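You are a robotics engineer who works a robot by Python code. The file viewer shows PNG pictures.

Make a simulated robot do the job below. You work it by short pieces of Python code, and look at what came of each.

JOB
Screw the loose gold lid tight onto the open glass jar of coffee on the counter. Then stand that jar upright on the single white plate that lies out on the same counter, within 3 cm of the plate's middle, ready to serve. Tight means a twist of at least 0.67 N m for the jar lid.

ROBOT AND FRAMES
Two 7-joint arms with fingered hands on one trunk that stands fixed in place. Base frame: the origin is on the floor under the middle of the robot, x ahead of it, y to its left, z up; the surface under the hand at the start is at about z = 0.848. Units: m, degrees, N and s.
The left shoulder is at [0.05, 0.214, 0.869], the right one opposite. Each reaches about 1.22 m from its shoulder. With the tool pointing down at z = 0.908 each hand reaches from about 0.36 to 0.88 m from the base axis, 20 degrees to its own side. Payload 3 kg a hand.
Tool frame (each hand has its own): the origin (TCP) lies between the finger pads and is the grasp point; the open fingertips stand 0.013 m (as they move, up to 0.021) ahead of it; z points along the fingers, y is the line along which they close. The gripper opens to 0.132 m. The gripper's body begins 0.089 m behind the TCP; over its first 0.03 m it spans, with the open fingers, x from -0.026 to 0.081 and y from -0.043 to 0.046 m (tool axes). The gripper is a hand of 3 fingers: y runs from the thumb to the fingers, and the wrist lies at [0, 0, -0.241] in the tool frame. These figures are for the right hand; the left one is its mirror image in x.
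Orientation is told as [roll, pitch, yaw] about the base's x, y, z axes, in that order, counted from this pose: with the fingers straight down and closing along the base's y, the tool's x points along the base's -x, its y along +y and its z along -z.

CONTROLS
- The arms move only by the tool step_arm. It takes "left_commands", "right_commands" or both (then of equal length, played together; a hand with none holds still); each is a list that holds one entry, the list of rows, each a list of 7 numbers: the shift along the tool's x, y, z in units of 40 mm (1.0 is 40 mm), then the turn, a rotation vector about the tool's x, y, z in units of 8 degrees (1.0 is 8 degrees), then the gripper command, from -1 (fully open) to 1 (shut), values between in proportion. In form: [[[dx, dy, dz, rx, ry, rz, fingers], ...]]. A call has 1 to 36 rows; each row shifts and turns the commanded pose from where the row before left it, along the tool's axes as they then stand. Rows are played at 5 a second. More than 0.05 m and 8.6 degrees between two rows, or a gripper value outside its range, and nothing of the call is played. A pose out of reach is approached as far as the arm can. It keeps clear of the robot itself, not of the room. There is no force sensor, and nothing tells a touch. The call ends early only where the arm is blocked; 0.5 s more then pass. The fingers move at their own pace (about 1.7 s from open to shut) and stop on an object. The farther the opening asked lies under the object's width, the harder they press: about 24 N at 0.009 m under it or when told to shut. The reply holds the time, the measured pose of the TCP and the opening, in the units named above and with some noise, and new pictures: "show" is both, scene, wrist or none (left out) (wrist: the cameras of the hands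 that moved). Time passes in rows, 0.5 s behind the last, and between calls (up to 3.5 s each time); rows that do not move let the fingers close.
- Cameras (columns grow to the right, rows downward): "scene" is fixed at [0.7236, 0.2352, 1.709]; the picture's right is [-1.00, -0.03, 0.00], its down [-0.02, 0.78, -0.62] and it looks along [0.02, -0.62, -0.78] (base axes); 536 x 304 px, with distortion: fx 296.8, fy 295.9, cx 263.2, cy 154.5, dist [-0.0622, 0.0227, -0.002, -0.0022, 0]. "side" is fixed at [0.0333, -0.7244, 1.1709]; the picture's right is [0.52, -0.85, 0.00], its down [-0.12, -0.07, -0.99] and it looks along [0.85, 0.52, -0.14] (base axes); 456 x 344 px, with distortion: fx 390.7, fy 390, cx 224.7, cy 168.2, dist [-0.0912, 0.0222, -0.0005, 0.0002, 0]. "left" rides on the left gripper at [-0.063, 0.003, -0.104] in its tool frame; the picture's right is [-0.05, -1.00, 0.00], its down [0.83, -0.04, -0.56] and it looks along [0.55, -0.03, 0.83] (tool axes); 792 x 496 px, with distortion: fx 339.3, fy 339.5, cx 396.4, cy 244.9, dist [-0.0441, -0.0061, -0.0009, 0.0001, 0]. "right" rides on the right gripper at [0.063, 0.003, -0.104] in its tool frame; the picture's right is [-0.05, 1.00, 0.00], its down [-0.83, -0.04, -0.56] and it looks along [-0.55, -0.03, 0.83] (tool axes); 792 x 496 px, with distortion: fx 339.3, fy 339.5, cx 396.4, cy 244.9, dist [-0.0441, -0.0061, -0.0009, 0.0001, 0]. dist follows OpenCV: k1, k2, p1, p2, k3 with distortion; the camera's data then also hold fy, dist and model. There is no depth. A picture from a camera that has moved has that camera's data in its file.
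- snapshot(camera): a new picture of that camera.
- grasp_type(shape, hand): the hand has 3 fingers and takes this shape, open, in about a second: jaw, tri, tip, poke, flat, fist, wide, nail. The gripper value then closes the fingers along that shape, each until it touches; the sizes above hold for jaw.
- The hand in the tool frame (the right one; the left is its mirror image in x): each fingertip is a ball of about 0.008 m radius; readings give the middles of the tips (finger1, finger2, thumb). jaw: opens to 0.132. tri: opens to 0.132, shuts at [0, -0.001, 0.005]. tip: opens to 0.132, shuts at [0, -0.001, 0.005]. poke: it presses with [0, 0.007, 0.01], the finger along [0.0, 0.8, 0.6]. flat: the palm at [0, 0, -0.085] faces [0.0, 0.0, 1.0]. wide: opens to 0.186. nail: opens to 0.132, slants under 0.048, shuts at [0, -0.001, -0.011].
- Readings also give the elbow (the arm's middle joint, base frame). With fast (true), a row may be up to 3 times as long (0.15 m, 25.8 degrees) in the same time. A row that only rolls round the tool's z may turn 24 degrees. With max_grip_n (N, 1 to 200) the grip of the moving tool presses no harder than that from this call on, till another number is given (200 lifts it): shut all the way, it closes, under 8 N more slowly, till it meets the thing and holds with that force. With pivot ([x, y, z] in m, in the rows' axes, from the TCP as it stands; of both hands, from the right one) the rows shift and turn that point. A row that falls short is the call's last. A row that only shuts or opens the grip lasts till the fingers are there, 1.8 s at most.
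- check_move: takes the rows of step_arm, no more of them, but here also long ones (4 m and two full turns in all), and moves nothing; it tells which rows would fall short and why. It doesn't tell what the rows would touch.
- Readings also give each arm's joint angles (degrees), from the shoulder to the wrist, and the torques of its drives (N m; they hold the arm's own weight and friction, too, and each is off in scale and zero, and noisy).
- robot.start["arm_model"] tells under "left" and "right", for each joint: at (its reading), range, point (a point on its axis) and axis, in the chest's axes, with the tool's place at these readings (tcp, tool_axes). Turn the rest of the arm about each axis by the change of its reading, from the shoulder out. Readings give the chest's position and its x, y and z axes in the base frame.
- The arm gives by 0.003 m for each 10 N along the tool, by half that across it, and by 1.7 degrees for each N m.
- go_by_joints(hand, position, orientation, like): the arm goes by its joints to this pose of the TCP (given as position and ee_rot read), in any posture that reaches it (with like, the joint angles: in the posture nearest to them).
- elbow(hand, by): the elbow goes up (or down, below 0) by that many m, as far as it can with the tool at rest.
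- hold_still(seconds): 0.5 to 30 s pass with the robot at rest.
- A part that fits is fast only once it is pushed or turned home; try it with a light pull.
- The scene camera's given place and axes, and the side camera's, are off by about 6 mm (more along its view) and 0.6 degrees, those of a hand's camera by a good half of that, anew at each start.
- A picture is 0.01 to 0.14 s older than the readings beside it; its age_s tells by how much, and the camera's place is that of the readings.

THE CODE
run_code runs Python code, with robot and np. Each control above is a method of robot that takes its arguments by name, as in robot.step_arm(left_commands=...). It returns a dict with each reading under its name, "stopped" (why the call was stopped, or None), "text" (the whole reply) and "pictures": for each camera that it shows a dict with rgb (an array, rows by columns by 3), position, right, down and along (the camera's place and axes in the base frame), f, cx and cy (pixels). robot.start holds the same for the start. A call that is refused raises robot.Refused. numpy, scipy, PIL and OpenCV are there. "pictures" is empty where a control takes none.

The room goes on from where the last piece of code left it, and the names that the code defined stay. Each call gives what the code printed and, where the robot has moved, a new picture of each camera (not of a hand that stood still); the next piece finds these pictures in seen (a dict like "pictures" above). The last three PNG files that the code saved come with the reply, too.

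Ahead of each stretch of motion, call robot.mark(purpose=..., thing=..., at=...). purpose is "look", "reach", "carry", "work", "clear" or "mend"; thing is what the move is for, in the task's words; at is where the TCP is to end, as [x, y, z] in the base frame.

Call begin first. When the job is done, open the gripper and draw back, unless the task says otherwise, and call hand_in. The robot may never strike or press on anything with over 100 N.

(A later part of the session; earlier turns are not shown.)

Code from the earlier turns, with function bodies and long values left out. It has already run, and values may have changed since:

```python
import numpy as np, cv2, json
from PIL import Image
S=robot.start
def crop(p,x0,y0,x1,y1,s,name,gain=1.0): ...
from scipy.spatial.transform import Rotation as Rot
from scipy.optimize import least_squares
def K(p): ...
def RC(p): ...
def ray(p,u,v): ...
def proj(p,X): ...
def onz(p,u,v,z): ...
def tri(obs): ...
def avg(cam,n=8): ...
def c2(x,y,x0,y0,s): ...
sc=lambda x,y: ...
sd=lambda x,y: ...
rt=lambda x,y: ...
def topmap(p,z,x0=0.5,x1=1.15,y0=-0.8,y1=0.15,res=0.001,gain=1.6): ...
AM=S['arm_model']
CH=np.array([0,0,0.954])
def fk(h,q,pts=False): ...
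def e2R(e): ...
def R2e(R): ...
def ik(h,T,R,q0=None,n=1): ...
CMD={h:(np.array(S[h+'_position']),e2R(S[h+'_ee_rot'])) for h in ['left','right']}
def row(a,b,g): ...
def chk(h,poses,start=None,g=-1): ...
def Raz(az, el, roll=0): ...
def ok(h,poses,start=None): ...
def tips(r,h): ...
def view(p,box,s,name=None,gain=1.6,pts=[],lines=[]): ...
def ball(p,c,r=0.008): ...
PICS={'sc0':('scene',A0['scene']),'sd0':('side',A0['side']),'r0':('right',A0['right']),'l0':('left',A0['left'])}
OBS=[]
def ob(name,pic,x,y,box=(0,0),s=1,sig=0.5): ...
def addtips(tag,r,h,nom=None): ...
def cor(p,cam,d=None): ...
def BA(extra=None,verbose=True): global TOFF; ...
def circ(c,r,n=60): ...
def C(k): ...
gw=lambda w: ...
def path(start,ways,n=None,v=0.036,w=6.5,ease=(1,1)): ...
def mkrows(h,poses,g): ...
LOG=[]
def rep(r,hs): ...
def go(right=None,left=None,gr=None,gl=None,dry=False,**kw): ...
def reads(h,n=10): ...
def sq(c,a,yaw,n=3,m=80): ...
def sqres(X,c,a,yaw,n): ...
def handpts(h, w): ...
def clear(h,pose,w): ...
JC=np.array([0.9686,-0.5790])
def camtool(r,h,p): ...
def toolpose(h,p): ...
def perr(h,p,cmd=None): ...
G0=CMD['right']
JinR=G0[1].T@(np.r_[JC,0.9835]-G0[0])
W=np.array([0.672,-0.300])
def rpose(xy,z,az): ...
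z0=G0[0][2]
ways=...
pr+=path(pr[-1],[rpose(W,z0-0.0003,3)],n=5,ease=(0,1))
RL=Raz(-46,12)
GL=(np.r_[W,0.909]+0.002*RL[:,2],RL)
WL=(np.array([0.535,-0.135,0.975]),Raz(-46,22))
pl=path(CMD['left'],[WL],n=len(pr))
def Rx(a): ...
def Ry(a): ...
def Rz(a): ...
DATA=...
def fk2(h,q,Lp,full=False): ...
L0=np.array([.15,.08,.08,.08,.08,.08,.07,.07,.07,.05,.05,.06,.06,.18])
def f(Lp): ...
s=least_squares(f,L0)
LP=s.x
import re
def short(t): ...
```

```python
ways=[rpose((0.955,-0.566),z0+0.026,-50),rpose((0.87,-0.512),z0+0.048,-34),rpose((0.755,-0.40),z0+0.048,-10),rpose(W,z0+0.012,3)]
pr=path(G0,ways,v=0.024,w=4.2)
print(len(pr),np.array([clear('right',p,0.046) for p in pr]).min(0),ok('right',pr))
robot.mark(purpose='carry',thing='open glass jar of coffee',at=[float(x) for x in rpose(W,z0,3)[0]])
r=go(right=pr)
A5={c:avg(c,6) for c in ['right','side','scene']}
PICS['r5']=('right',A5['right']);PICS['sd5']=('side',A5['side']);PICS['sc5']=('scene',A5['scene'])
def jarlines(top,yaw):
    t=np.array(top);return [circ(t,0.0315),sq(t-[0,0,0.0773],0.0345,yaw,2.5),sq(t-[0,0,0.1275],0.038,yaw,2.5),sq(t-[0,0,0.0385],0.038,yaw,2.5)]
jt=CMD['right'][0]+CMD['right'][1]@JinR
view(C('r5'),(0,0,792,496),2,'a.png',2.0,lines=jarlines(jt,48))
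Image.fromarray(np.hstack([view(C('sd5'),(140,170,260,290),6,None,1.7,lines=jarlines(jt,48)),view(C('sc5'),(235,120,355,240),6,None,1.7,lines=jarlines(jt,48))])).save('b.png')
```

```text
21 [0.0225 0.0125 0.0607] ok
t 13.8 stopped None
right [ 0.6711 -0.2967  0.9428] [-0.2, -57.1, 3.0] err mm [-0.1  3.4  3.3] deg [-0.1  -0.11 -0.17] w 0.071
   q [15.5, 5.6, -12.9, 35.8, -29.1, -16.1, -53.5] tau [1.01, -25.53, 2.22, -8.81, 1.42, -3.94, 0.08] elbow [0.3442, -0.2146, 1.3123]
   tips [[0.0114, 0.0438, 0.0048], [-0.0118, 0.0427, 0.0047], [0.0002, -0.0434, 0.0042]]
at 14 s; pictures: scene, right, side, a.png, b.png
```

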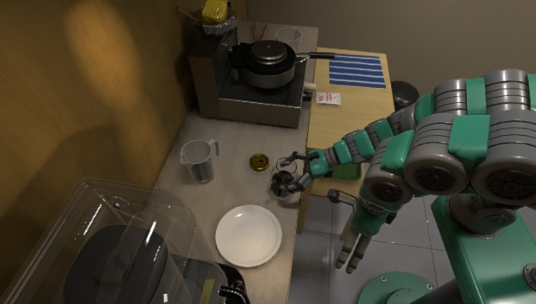

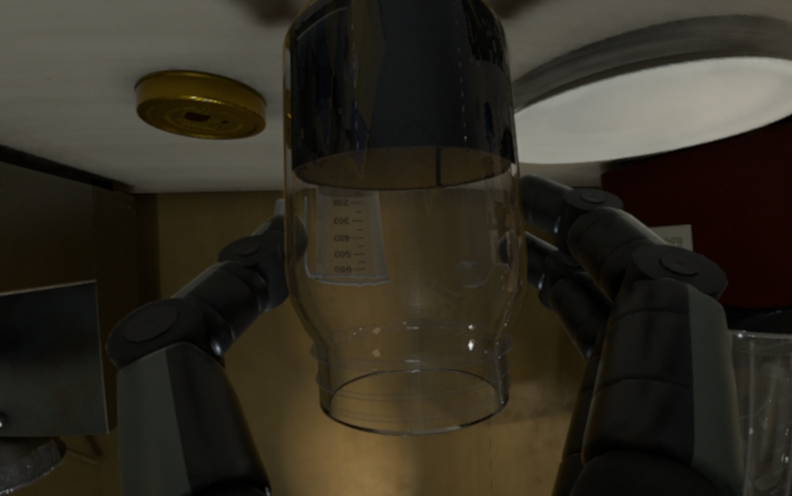

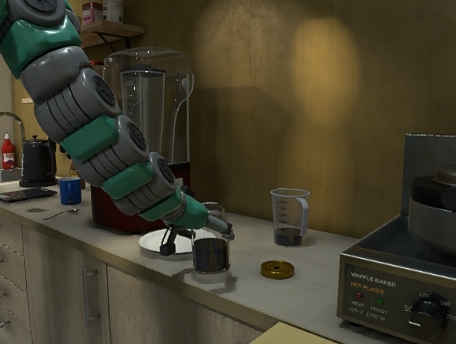

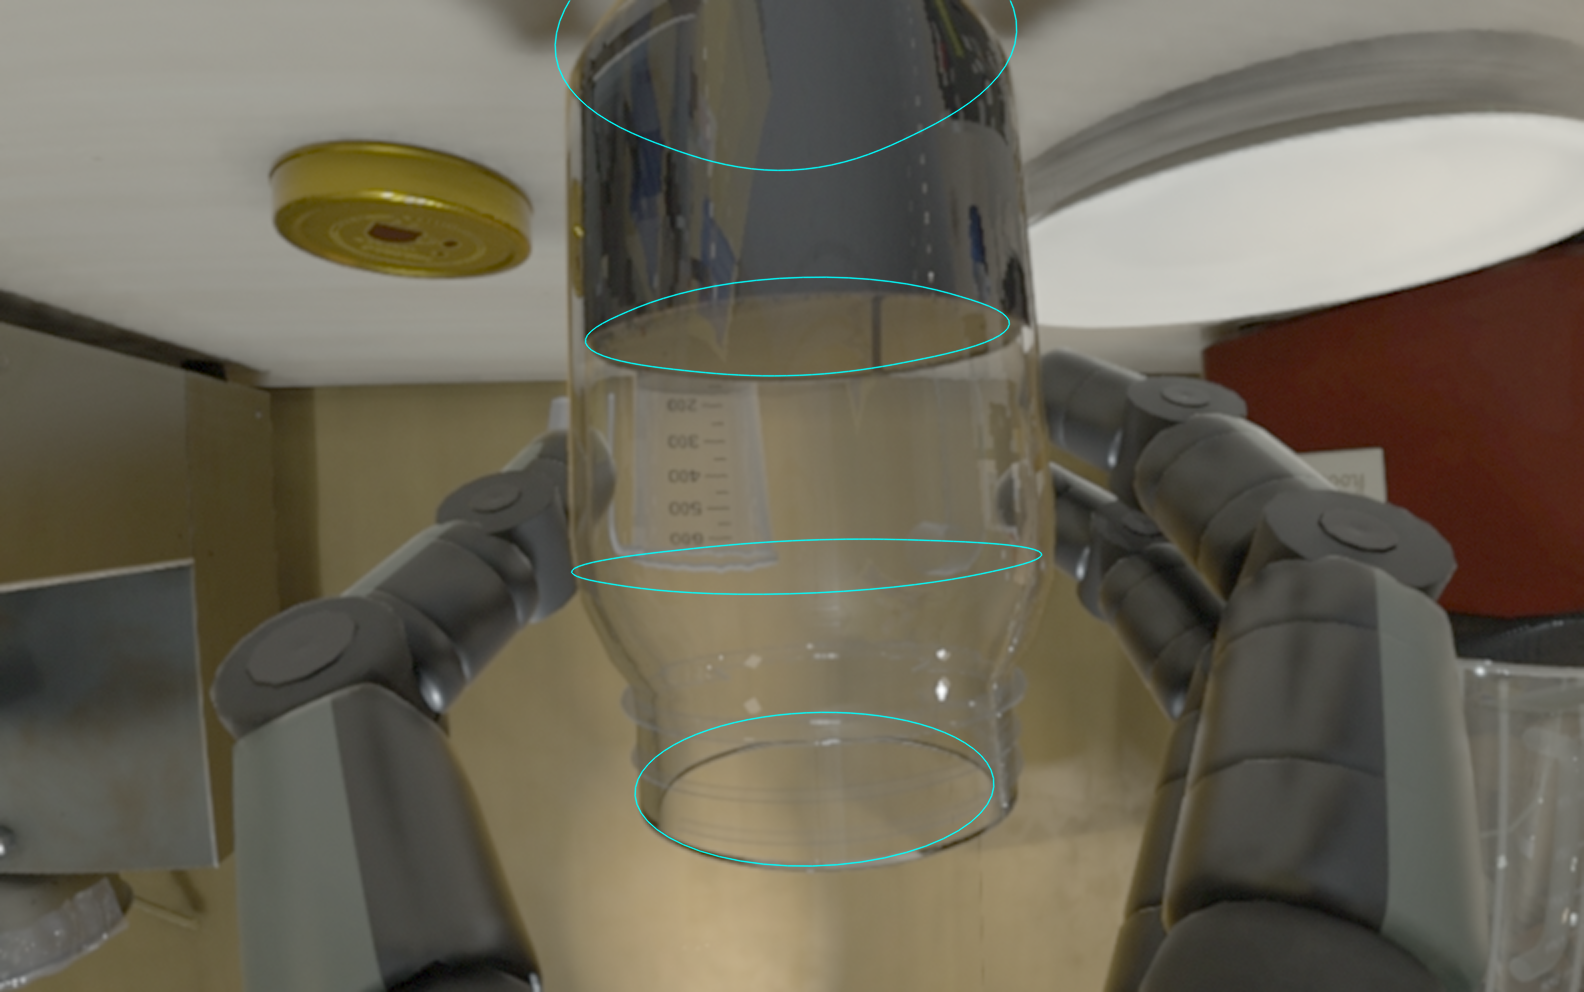

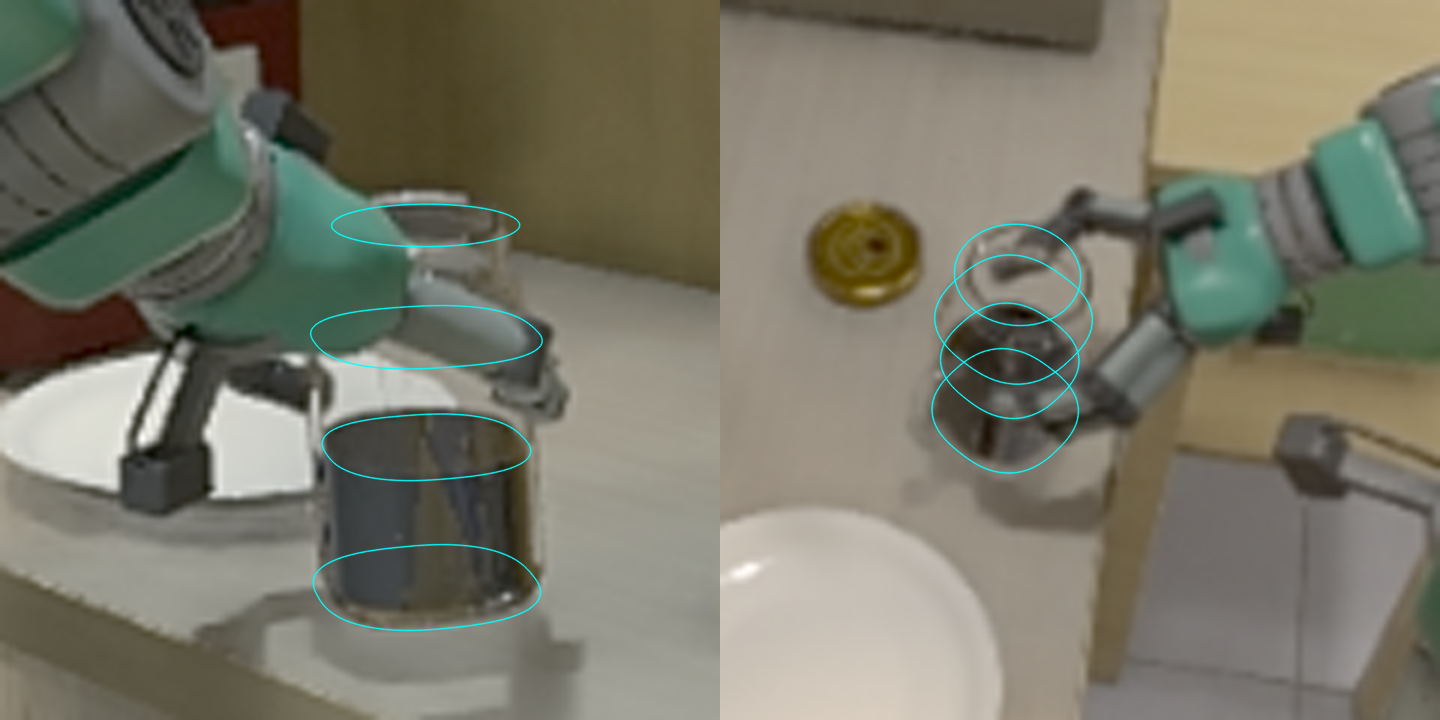

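```python
print(perr('right',A5['right']),robot.snapshot(camera='right')['taken'])
print(r['text'])
# fit circles to picture points
def ellres(p,c,rad,uv,n=(0,0,1)):
    n=np.array(n,float);n/=np.linalg.norm(n);a=np.cross(n,[1,0,0]);a/=np.linalg.norm(a);b=np.cross(n,a)
    t=np.linspace(0,2*np.pi,721)[:,None];U=proj(p,np.array(c)+rad*(np.cos(t)*a+np.sin(t)*b));cen=U.mean(0);out=[]
    for q in np.atleast_2d(uv):
        i=np.argmin(((U[:-1]-q)**2).sum(1));tg=U[i+1]-U[i-1 if i else -2];nr=np.array([tg[1],-tg[0]]);nr/=np.linalg.norm(nr)
        if nr@(U[i]-cen)<0:nr=-nr
        out.append(nr@(q-U[i]))
    return np.array(out)
view(C('r5'),(125,55,280,150),9,'a.png',2.0)
Image.fromarray(np.vstack([view(C('r4'),(295,310,535,450),5,None,2.2),view(C('r5'),(295,310,535,450),5,None,1.8)])).save('b.png')
```

```text
(array([0.0754, 2.1368, 2.9159]), array([-0.1316, -0.0532, -0.1079])) 
clock: 13.8
left_position: [0.5311, -0.0299, 1.1097]
left_ee_rot: [0.1, 0.0, -26.1]
left_gripper_width: 0.1319
left_shape: jaw
left_fingertips: [[-0.0117, 0.0741, 0.0047], [0.0125, 0.0742, 0.0056], [-0.0001, -0.0757, 0.0037]]
left_joint angles: [-30.1, 7.3, 2.2, 16.2, -4.2, 31.2, 92.1]
left_joint torques: [0.11, -14.93, -2.83, -4.41, -0.08, 0.18, 0.02]
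left_elbow: [0.315, 0.0895, 1.4426]
right_position: [0.6711, -0.2967, 0.9428]
right_ee_rot: [-0.2, -57.1, 3.0]
right_gripper_width: 0.071
right_shape: jaw
right_fingertips: [[0.0114, 0.0438, 0.0048], [-0.0118, 0.0427, 0.0047], [0.0002, -0.0434, 0.0042]]
right_joint angles: [15.5, 5.6, -12.9, 35.8, -29.1, -16.1, -53.5]
right_joint torques: [1.01, -25.53, 2.22, -8.81, 1.42, -3.94, 0.08]
right_elbow: [0.3442, -0.2146, 1.3123]
right joints allow a turn about the tool's z of: [350.0, -150.0]
chest position: [0.0002, 0.0004, 0.9538]
chest axes: [[1.0, 0.0, -0.0001], [0.0, 1.0, 0.0], [0.0001, 0.0, 1.0]]
at 14 s; pictures: a.png, b.png
```

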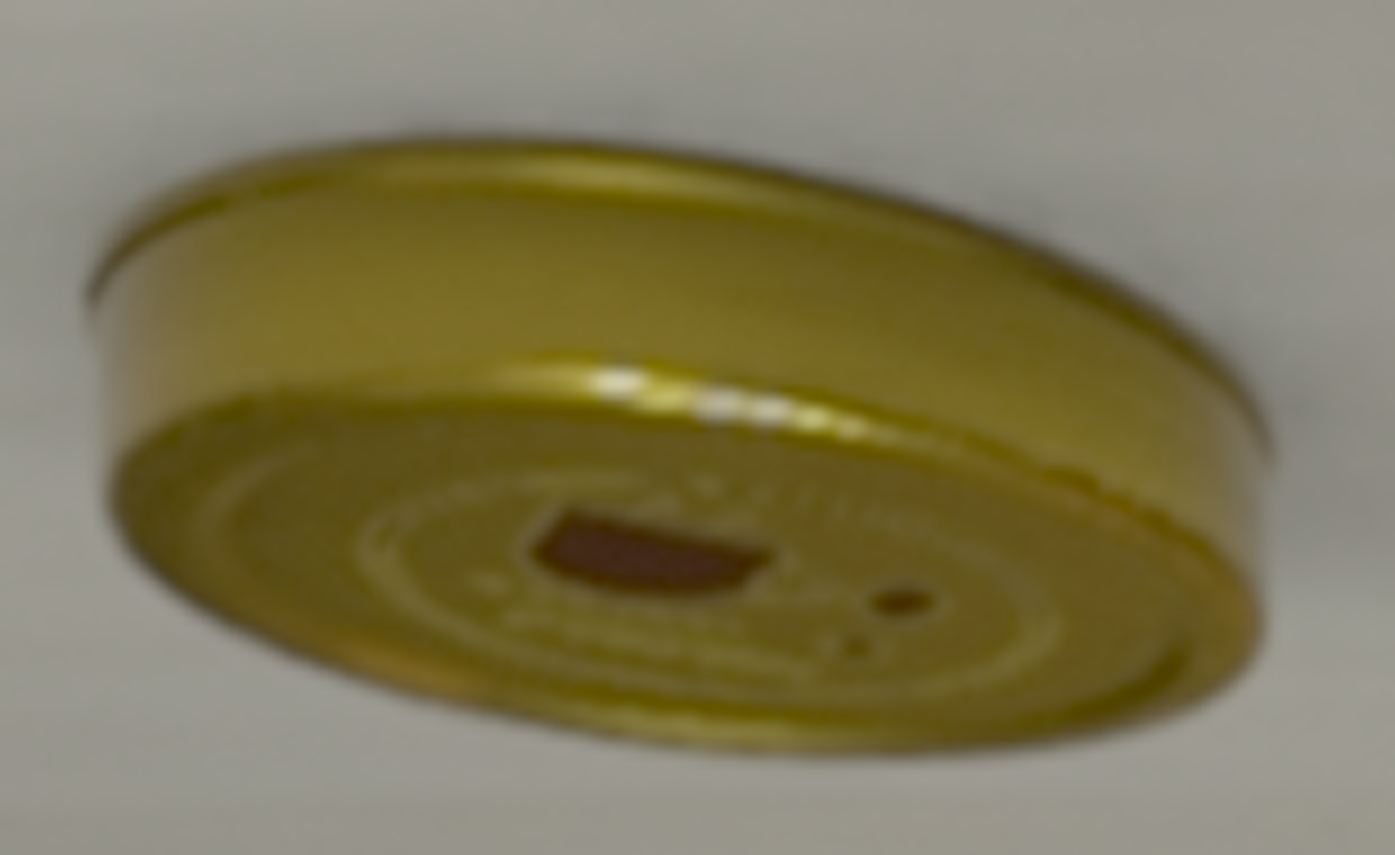

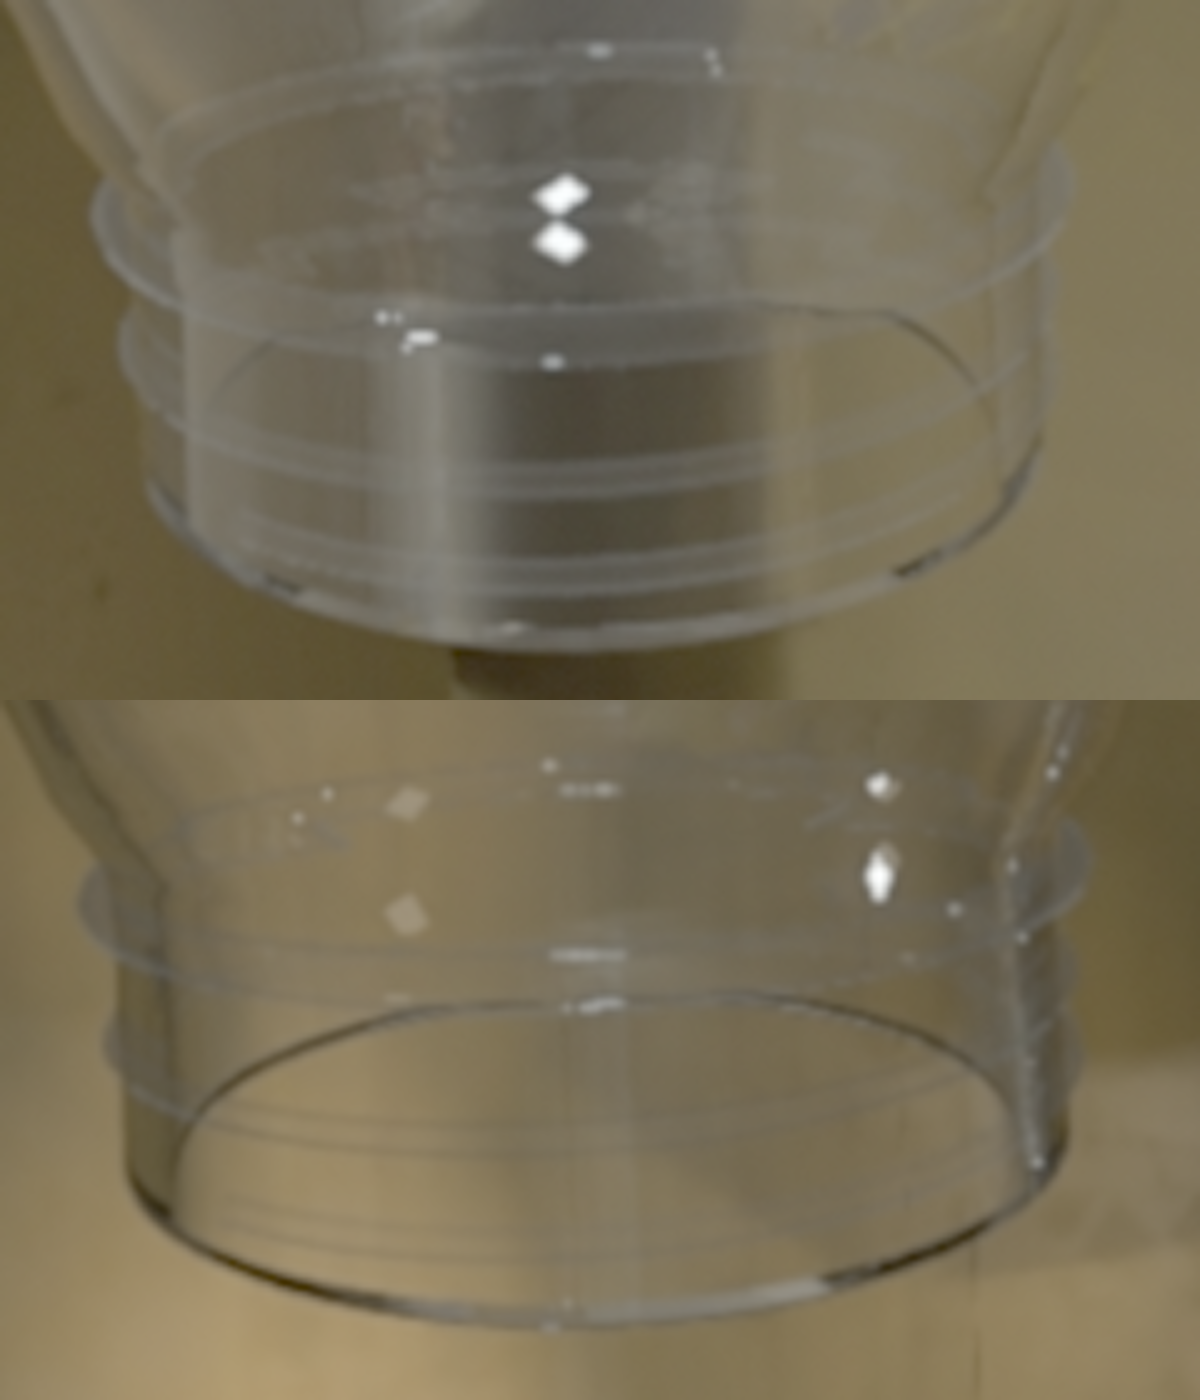

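```python
Rp=Raz(3,39);Wp=(np.array([W[0]-0.0008,W[1]-0.001,0.9268]),Rp)
mid=(Wp[0]+[0,0,0.006],Raz(3,38.5))
robot.mark(purpose='carry',thing='open glass jar of coffee',at=[float(x) for x in Wp[0]])
r=go(right=path(CMD['right'],[mid,Wp],n=6))
A6={c:avg(c,6) for c in ['right','side']}
PICS['r6']=('right',A6['right']);PICS['sd6']=('side',A6['side']);print(perr('right',A6['right']))
jt=np.r_[W,0.9835]
view(C('r6'),(0,0,792,496),2,'a.png',2.0,lines=jarlines(jt,48))
view(C('sd6'),(140,170,260,290),8,'b.png',1.7,lines=jarlines(jt,48))
```

```text
t 15.6 stopped None
right [ 0.6708 -0.2992  0.9286] [0.0, -51.2, 3.1] err mm [-0.4  1.8  1.8] deg [ 0.01 -0.2   0.1 ] w 0.071
   q [16.1, 5.9, -9.9, 34.5, -37.1, -12.5, -51.8] tau [0.11, -19.63, 1.71, -6.3, 0.82, -1.77, -0.04] elbow [0.3479, -0.2359, 1.3248]
   tips [[0.0114, 0.0438, 0.0048], [-0.0118, 0.0427, 0.0047], [0.0002, -0.0434, 0.0042]]
(array([-0.45  ,  1.989 ,  2.8775]), array([-0.1456, -0.1064, -0.0101]))
at 16 s; pictures: scene, right, side, a.png, b.png
```

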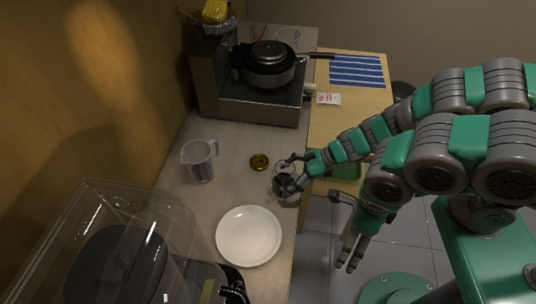

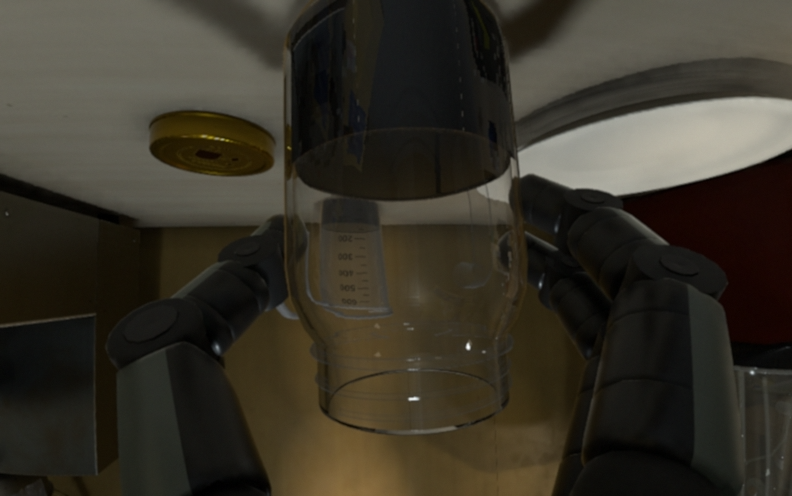

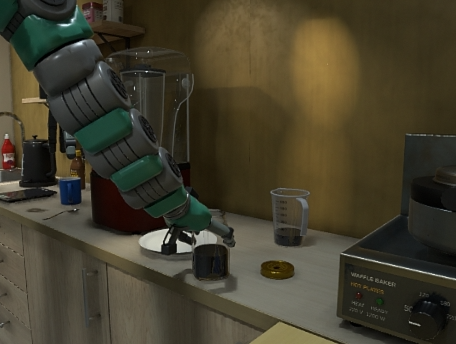

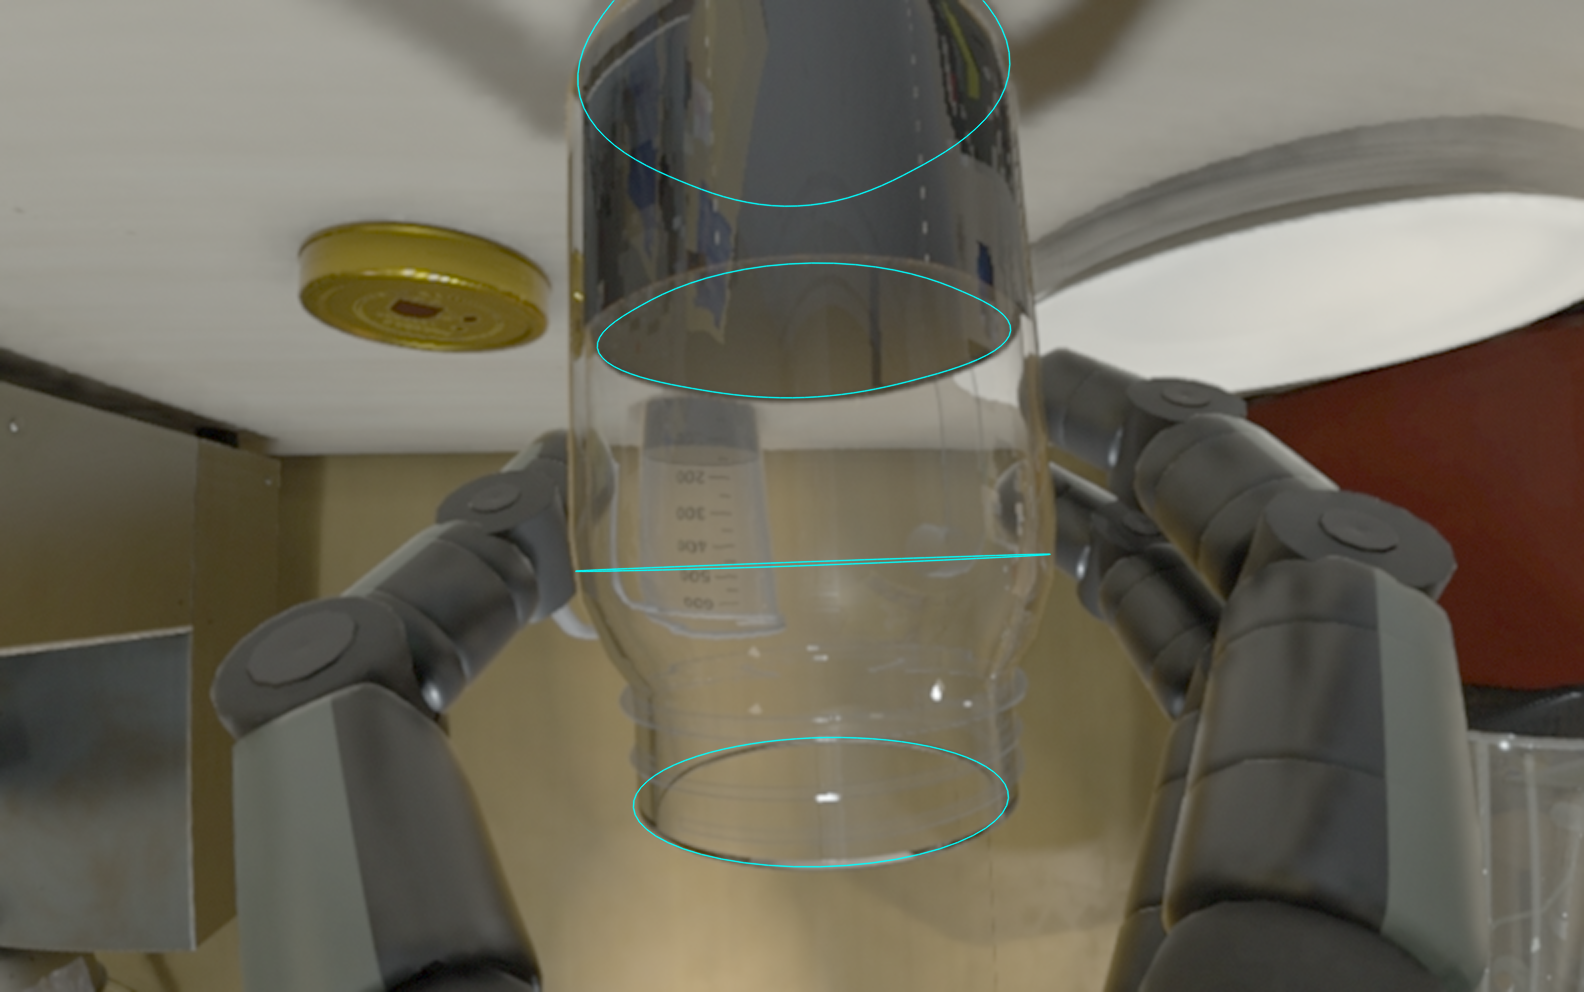

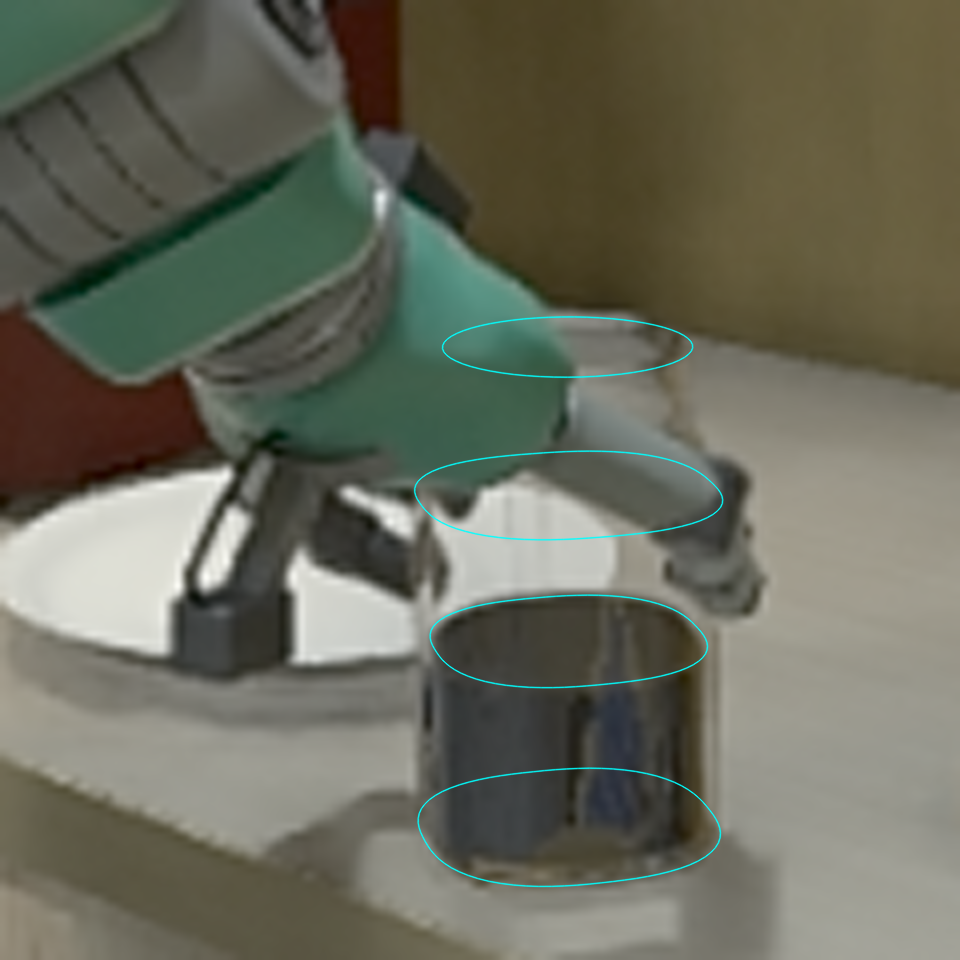

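```python
def lidfit(views,x0):
    def f(x):
        o=[]
        for k,top,bot in views:
            if len(top): o+=list(ellres(C(k),x[:3],x[4],top))
            if len(bot): o+=list(ellres(C(k),[x[0],x[1],x[3]],x[5],bot))
        return np.array(o)
    s=least_squares(f,x0,x_scale=.001,diff_step=1e-4);return s.x,s.fun
B=(125,55)
top5=[c2(x,y,*B,9) for x,y in [(108,495),(140,553),(250,628),(420,693),(600,737),(800,757),(1000,748),(1170,708),(1250,660)]]
bot5=[c2(x,y,*B,9) for x,y in [(88,297),(140,220),(280,155),(480,135),(700,152),(900,198),(1080,268),(1210,360),(1274,450)]]
X=tri([(C(o[1]),o[2],o[3]) for o in OBS if o[0]=='spot']+[(C('r5'),)+c2(650,553,*B,9),(C('r6'),)+c2(416,309,0,0,2)]);print(X)
for zc in [0.848,0.850,0.852]:
    s=least_squares(lambda x:np.r_[ellres(C('r5'),x[:3],x[3],top5),ellres(C('r5'),[x[0],x[1],zc+.0007],x[4],bot5)],[.75,-.414,.865,.033,.034],x_scale=.001,diff_step=1e-4);print(zc,s.x,np.abs(s.fun).max())
W=np.array([0.672,-0.299])
def cyl_clear(h,pose,w,c,rad,ztop):
    sp=handpts(h,w);X=pose[0]+sp[:,:3]@pose[1].T;dr=np.linalg.norm(X[:,:2]-c,axis=1)-rad;dz=X[:,2]-ztop
    return (np.where((dr>0)&(dz>0),np.hypot(dr,dz),np.maximum(dr,dz))-sp[:,3]).min()
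def hh(pr,wr,pl,wl):
    a=handpts('right',wr);b=handpts('left',wl);A=pr[0]+a[:,:3]@pr[1].T;Bp=pl[0]+b[:,:3]@pl[1].T
    return (np.linalg.norm(A[:,None]-Bp[None],axis=2)-a[:,3:4]-b[:,3]).min()
c=CMD['right'];c1=(c[0]-[0,0,0.001],c[1])
LID=np.array([0.7515,-0.4135])
pr=path(c1,[(np.array([0.658,-0.300,1.005]),Raz(6,58)),(np.array([0.715,-0.375,1.015]),Raz(35,80)),(np.r_[LID,0.925],Raz(60,90))],v=0.028,w=6)
RL=Raz(-46,12);GL=(np.r_[W,0.912]-0.003*RL[:,2],RL);WL=(GL[0]-0.085*RL[:,2]+[0,0,0.003],Raz(-46,14))
pl=[CMD['left']]*0+path(CMD['left'],[WL],n=len(pr))
print(len(pr),'jar R',np.array([cyl_clear('right',p,0.062,W,0.042,0.984) for p in pr]).round(3))
print('jar L',min(cyl_clear('left',p,0.066,W,0.042,0.984) for p in pl),'hands',np.array([hh(a,0.062,b,0.07) for a,b in zip(pr,pl)]).round(3))
go(right=pr,left=pl,gl=gw(0.11),gr=gw(0.105),dry=True)
```

```text
(array([ 0.7474, -0.4139,  0.8657]), [0.0011, 0.0001, 0.0006, 0.0004, 0.0011])
0.848 [ 0.7624 -0.4174  0.8625  0.0357  0.0368] 1.0038578626161443
0.85 [ 0.758  -0.415   0.8642  0.0349  0.0361] 1.0038386516986577
0.852 [ 0.7536 -0.4126  0.8659  0.0342  0.0353] 1.0038490985300859
17 jar R [0.01  0.01  0.011 0.015 0.018 0.014 0.01  0.012 0.013 0.015 0.015 0.011
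 0.    0.006 0.014 0.02  0.022]
jar L 0.051922681961551184 hands [0.151 0.14  0.129 0.132 0.118 0.112 0.114 0.122 0.132 0.141 0.146 0.148
 0.148 0.146 0.143 0.141 0.14 ]
right 17 max step 0.029227103698543536 6.10162798184092
left 17 max step 0.019434053326872775 5.354624896368286
every row is in reach
left fingertips at the last pose, as now bent (base frame): [[0.671, -0.191, 0.943], [0.667, -0.187, 0.92], [0.561, -0.292, 0.932]]
right fingertips at the last pose, as now bent (base frame): [[0.707, -0.402, 0.921], [0.72, -0.381, 0.921], [0.789, -0.435, 0.921]]
at 16 s; pictures: scene, side
```

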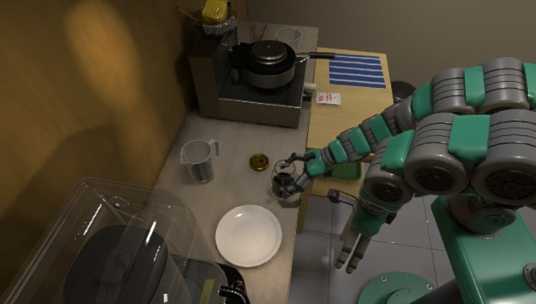

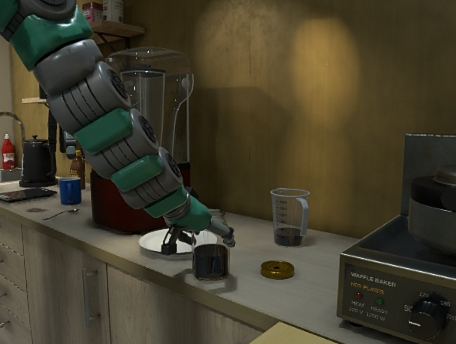

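```python
pr=path(c1,[(np.array([0.658,-0.299,1.010]),Raz(5,58)),(np.array([0.735,-0.398,1.018]),Raz(42,83)),(np.r_[LID,0.925],Raz(60,90))],v=0.028,w=6)
n=len(pr);pl=path(CMD['left'],[WL],n=n)
print(n,'jar R',np.array([cyl_clear('right',p,0.064,W,0.042,0.984) for p in pr]).round(3))
assert ok('right',pr)=='ok'
robot.mark(purpose='clear',thing='open glass jar of coffee',at=[float(x) for x in c1[0]])
r=go(right=[c1,c1],gr=[1.0,gw(0.11)])
assert r['right_gripper_width']>0.10
robot.mark(purpose='reach',thing='gold lid (right hand) and glass jar (left hand)',at=[float(x) for x in np.r_[LID,0.867]])
gr=[gw(0.11)]*(n-8)+list(np.linspace(gw(0.11),gw(0.094),8))
r=go(right=pr,left=pl,gr=gr,gl=gw(0.108))
A7={c:avg(c,6) for c in ['right','left','side','scene']}
for k,cname in [('r7','right'),('l7','left'),('sd7','side'),('sc7','scene')]: PICS[k]=(cname,A7[cname])
print(perr('right',A7['right']),perr('left',A7['left']))
jl=jarlines(np.r_[W,0.9835],48);ll=[circ(np.r_[LID,0.866],0.0335),circ(np.r_[LID,0.852],0.035)]
view(C('r7'),(0,0,792,496),2,'a.png',1.8,lines=jl+ll)
view(C('l7'),(0,0,792,496),2,'b.png',1.8,lines=jl+ll)
```

```text
17 jar R [0.012 0.013 0.013 0.02  0.022 0.018 0.013 0.015 0.016 0.017 0.018 0.023
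 0.02  0.015 0.018 0.02  0.02 ]
t 17.3 stopped None
right [ 0.6708 -0.3004  0.9275] [-0.2, -51.2, 3.2] err mm [-0.4  0.6  1.7] deg [-0.11 -0.21  0.04] w 0.1082
   q [16.1, 6.0, -10.0, 34.5, -36.8, -12.6, -51.8] tau [0.39, -14.16, 1.25, -1.89, 0.6, -0.51, 0.01] elbow [0.3473, -0.2334, 1.3222]
   tips [[0.012, 0.063, 0.0052], [-0.012, 0.0634, 0.0052], [0.0006, -0.0642, 0.0041]]
t 21.6 stopped None
right [ 0.752  -0.4129  0.9246] [0.2, 0.1, 59.9] err mm [ 0.5  0.6 -0.4] deg [ 0.01  0.22 -0.1 ] w 0.0911
   q [0.1, 20.0, 10.2, 6.1, -10.2, 31.4, -168.7] tau [0.09, -21.3, -2.41, -4.14, -0.08, 0.18, 0.06] elbow [0.5195, -0.3332, 1.2565]
   tips [[0.0123, 0.0522, 0.0048], [-0.0122, 0.0528, 0.0053], [0.0002, -0.0531, 0.0037]]
left [ 0.6136 -0.238   0.9335] [-0.4, -75.9, -45.5] err mm [ 1.4 -0.9  0.2] deg [0.   0.14 0.11] w 0.1081
   q [-33.9, 11.5, 7.0, 34.1, -18.0, -21.4, 81.4] tau [0.64, -15.9, -2.36, -1.97, -0.42, -0.41, 0.03] elbow [0.3795, 0.0466, 1.2323]
   tips [[-0.0118, 0.0622, 0.0047], [0.0118, 0.0624, 0.0047], [-0.0004, -0.0623, 0.0034]]
(array([-0.0806,  1.3344,  2.3758]), array([-0.0546,  0.2954,  0.0261])) (array([ 1.0323,  0.0625, -1.2164]), array([0.1009, 0.1954, 0.0302]))
at 22 s; pictures: scene, right, left, side, a.png, b.png
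```

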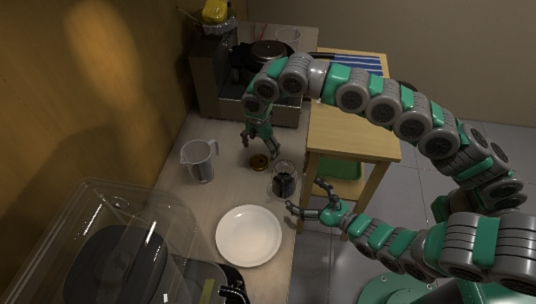

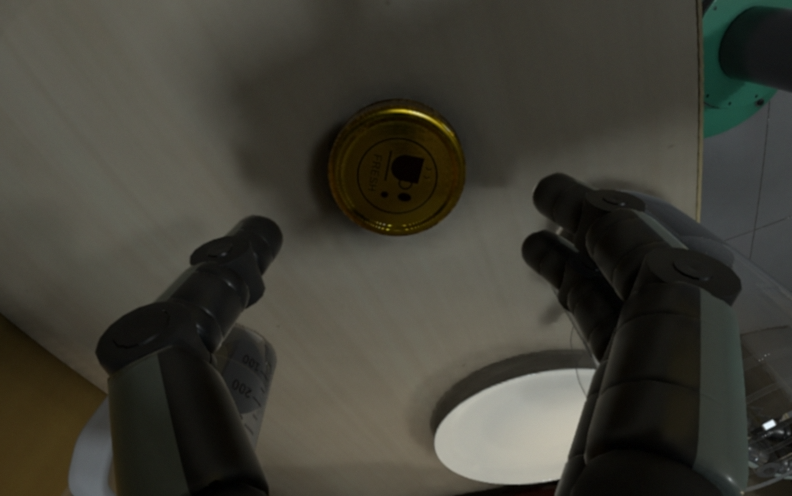

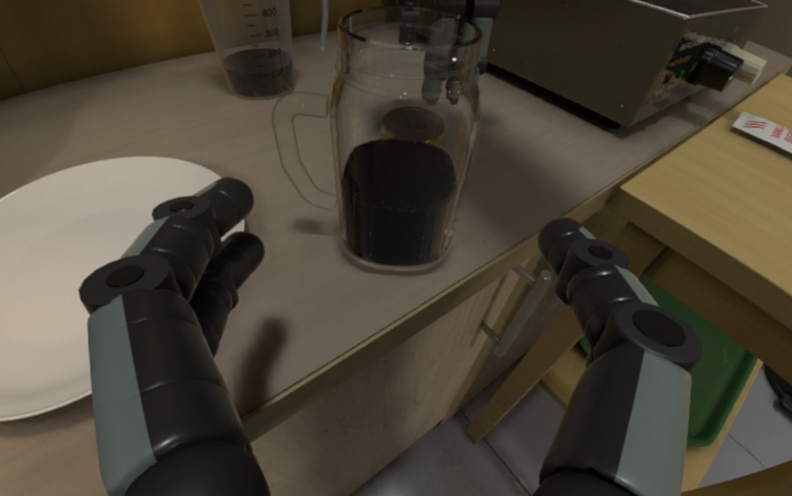

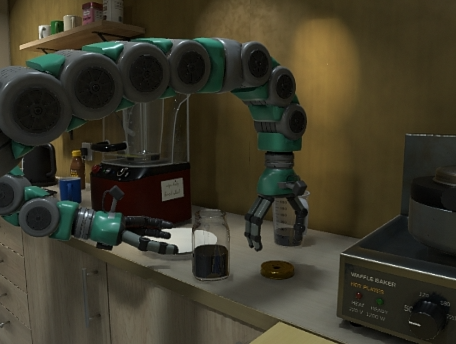

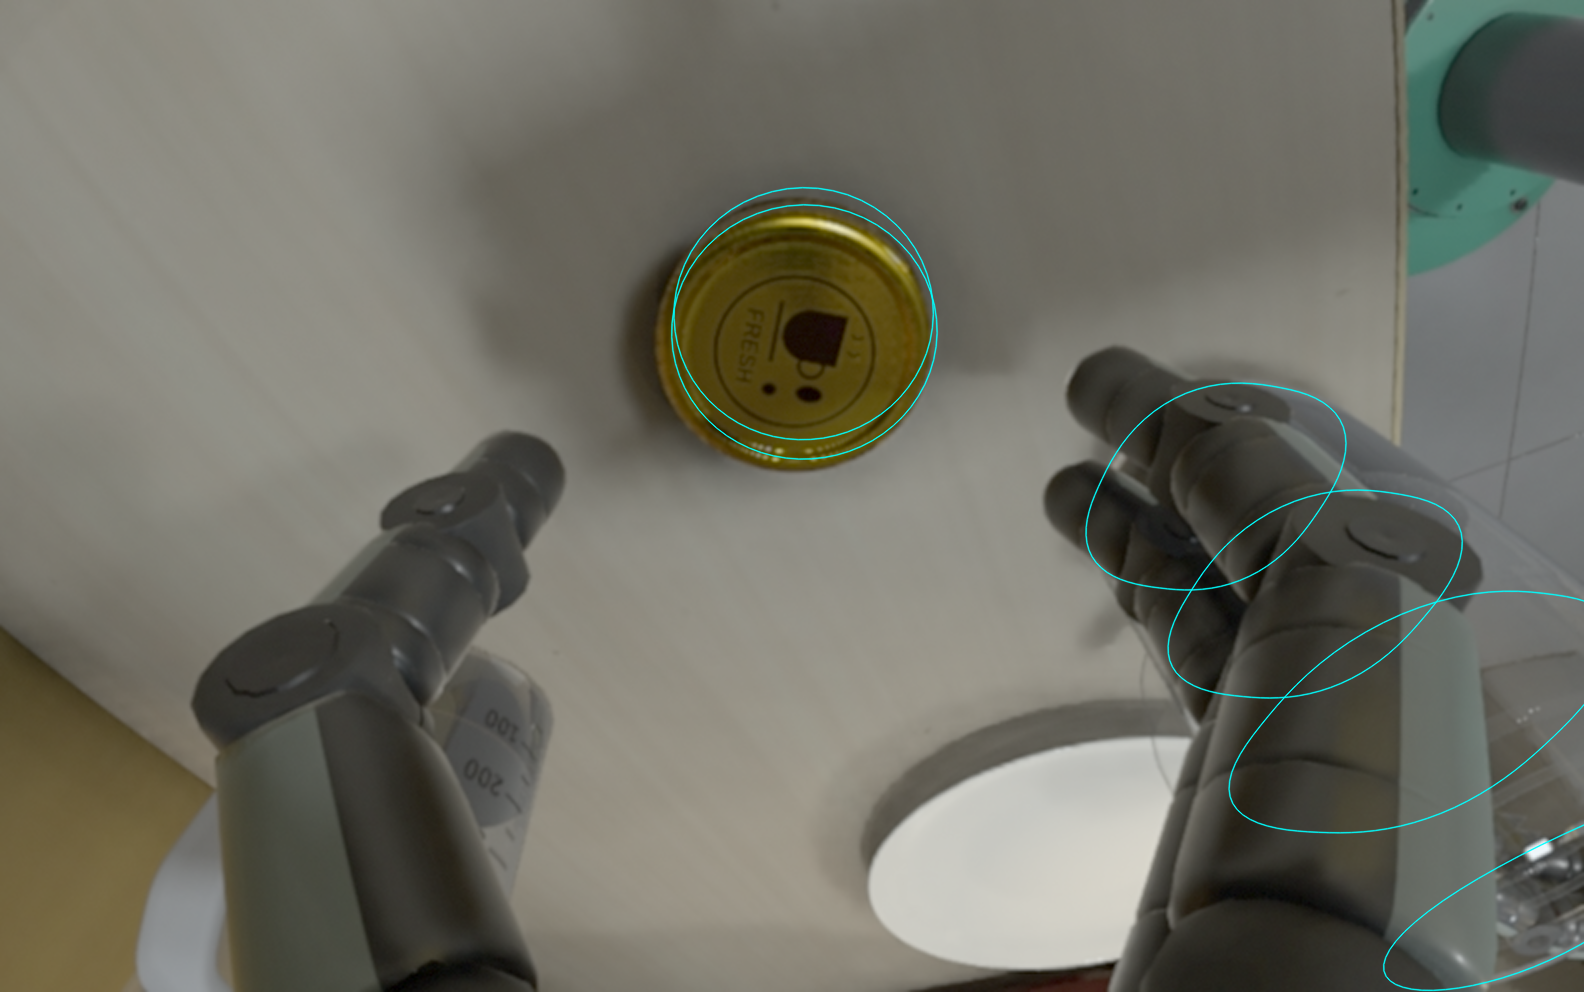

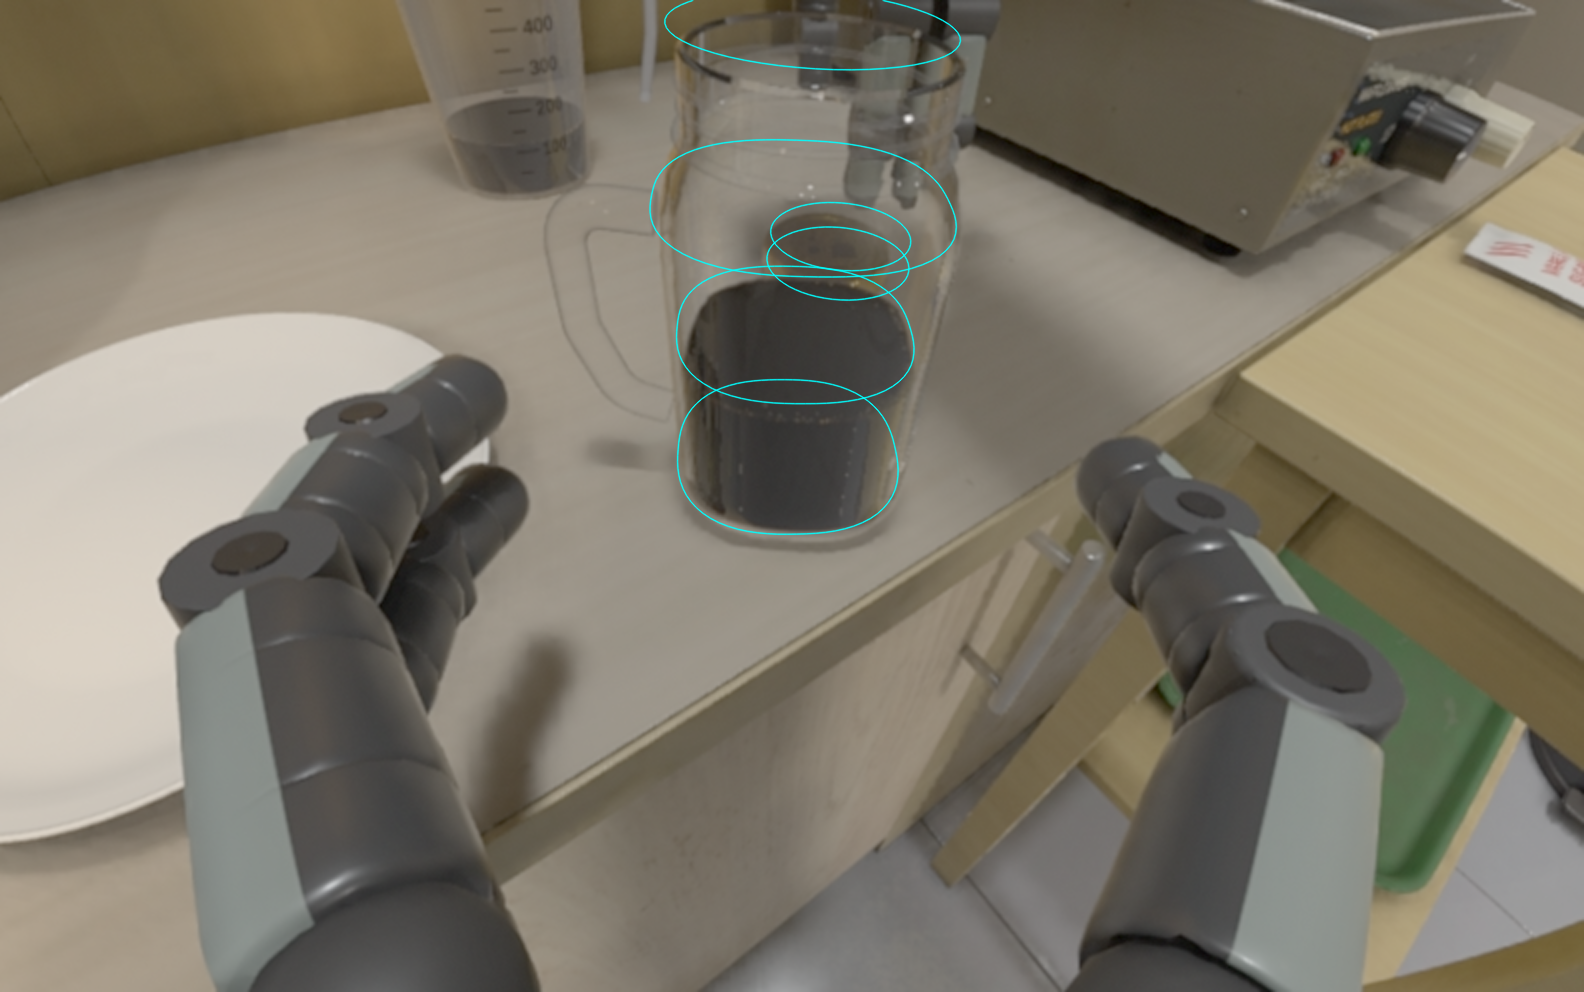

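```python
view(C('l7'),(260,0,500,285),5,'a.png',1.7)
Image.fromarray(np.hstack([view(C('sc7'),(240,140,320,220),10,None,1.7),view(C('sd7'),(170,200,250,290),10,None,1.7)[:800]])).save('b.png')
view(C('r7'),(315,85,480,250),7,'c.png',2.0)
```

```text
at 22 s; pictures: a.png, b.png, c.png
```

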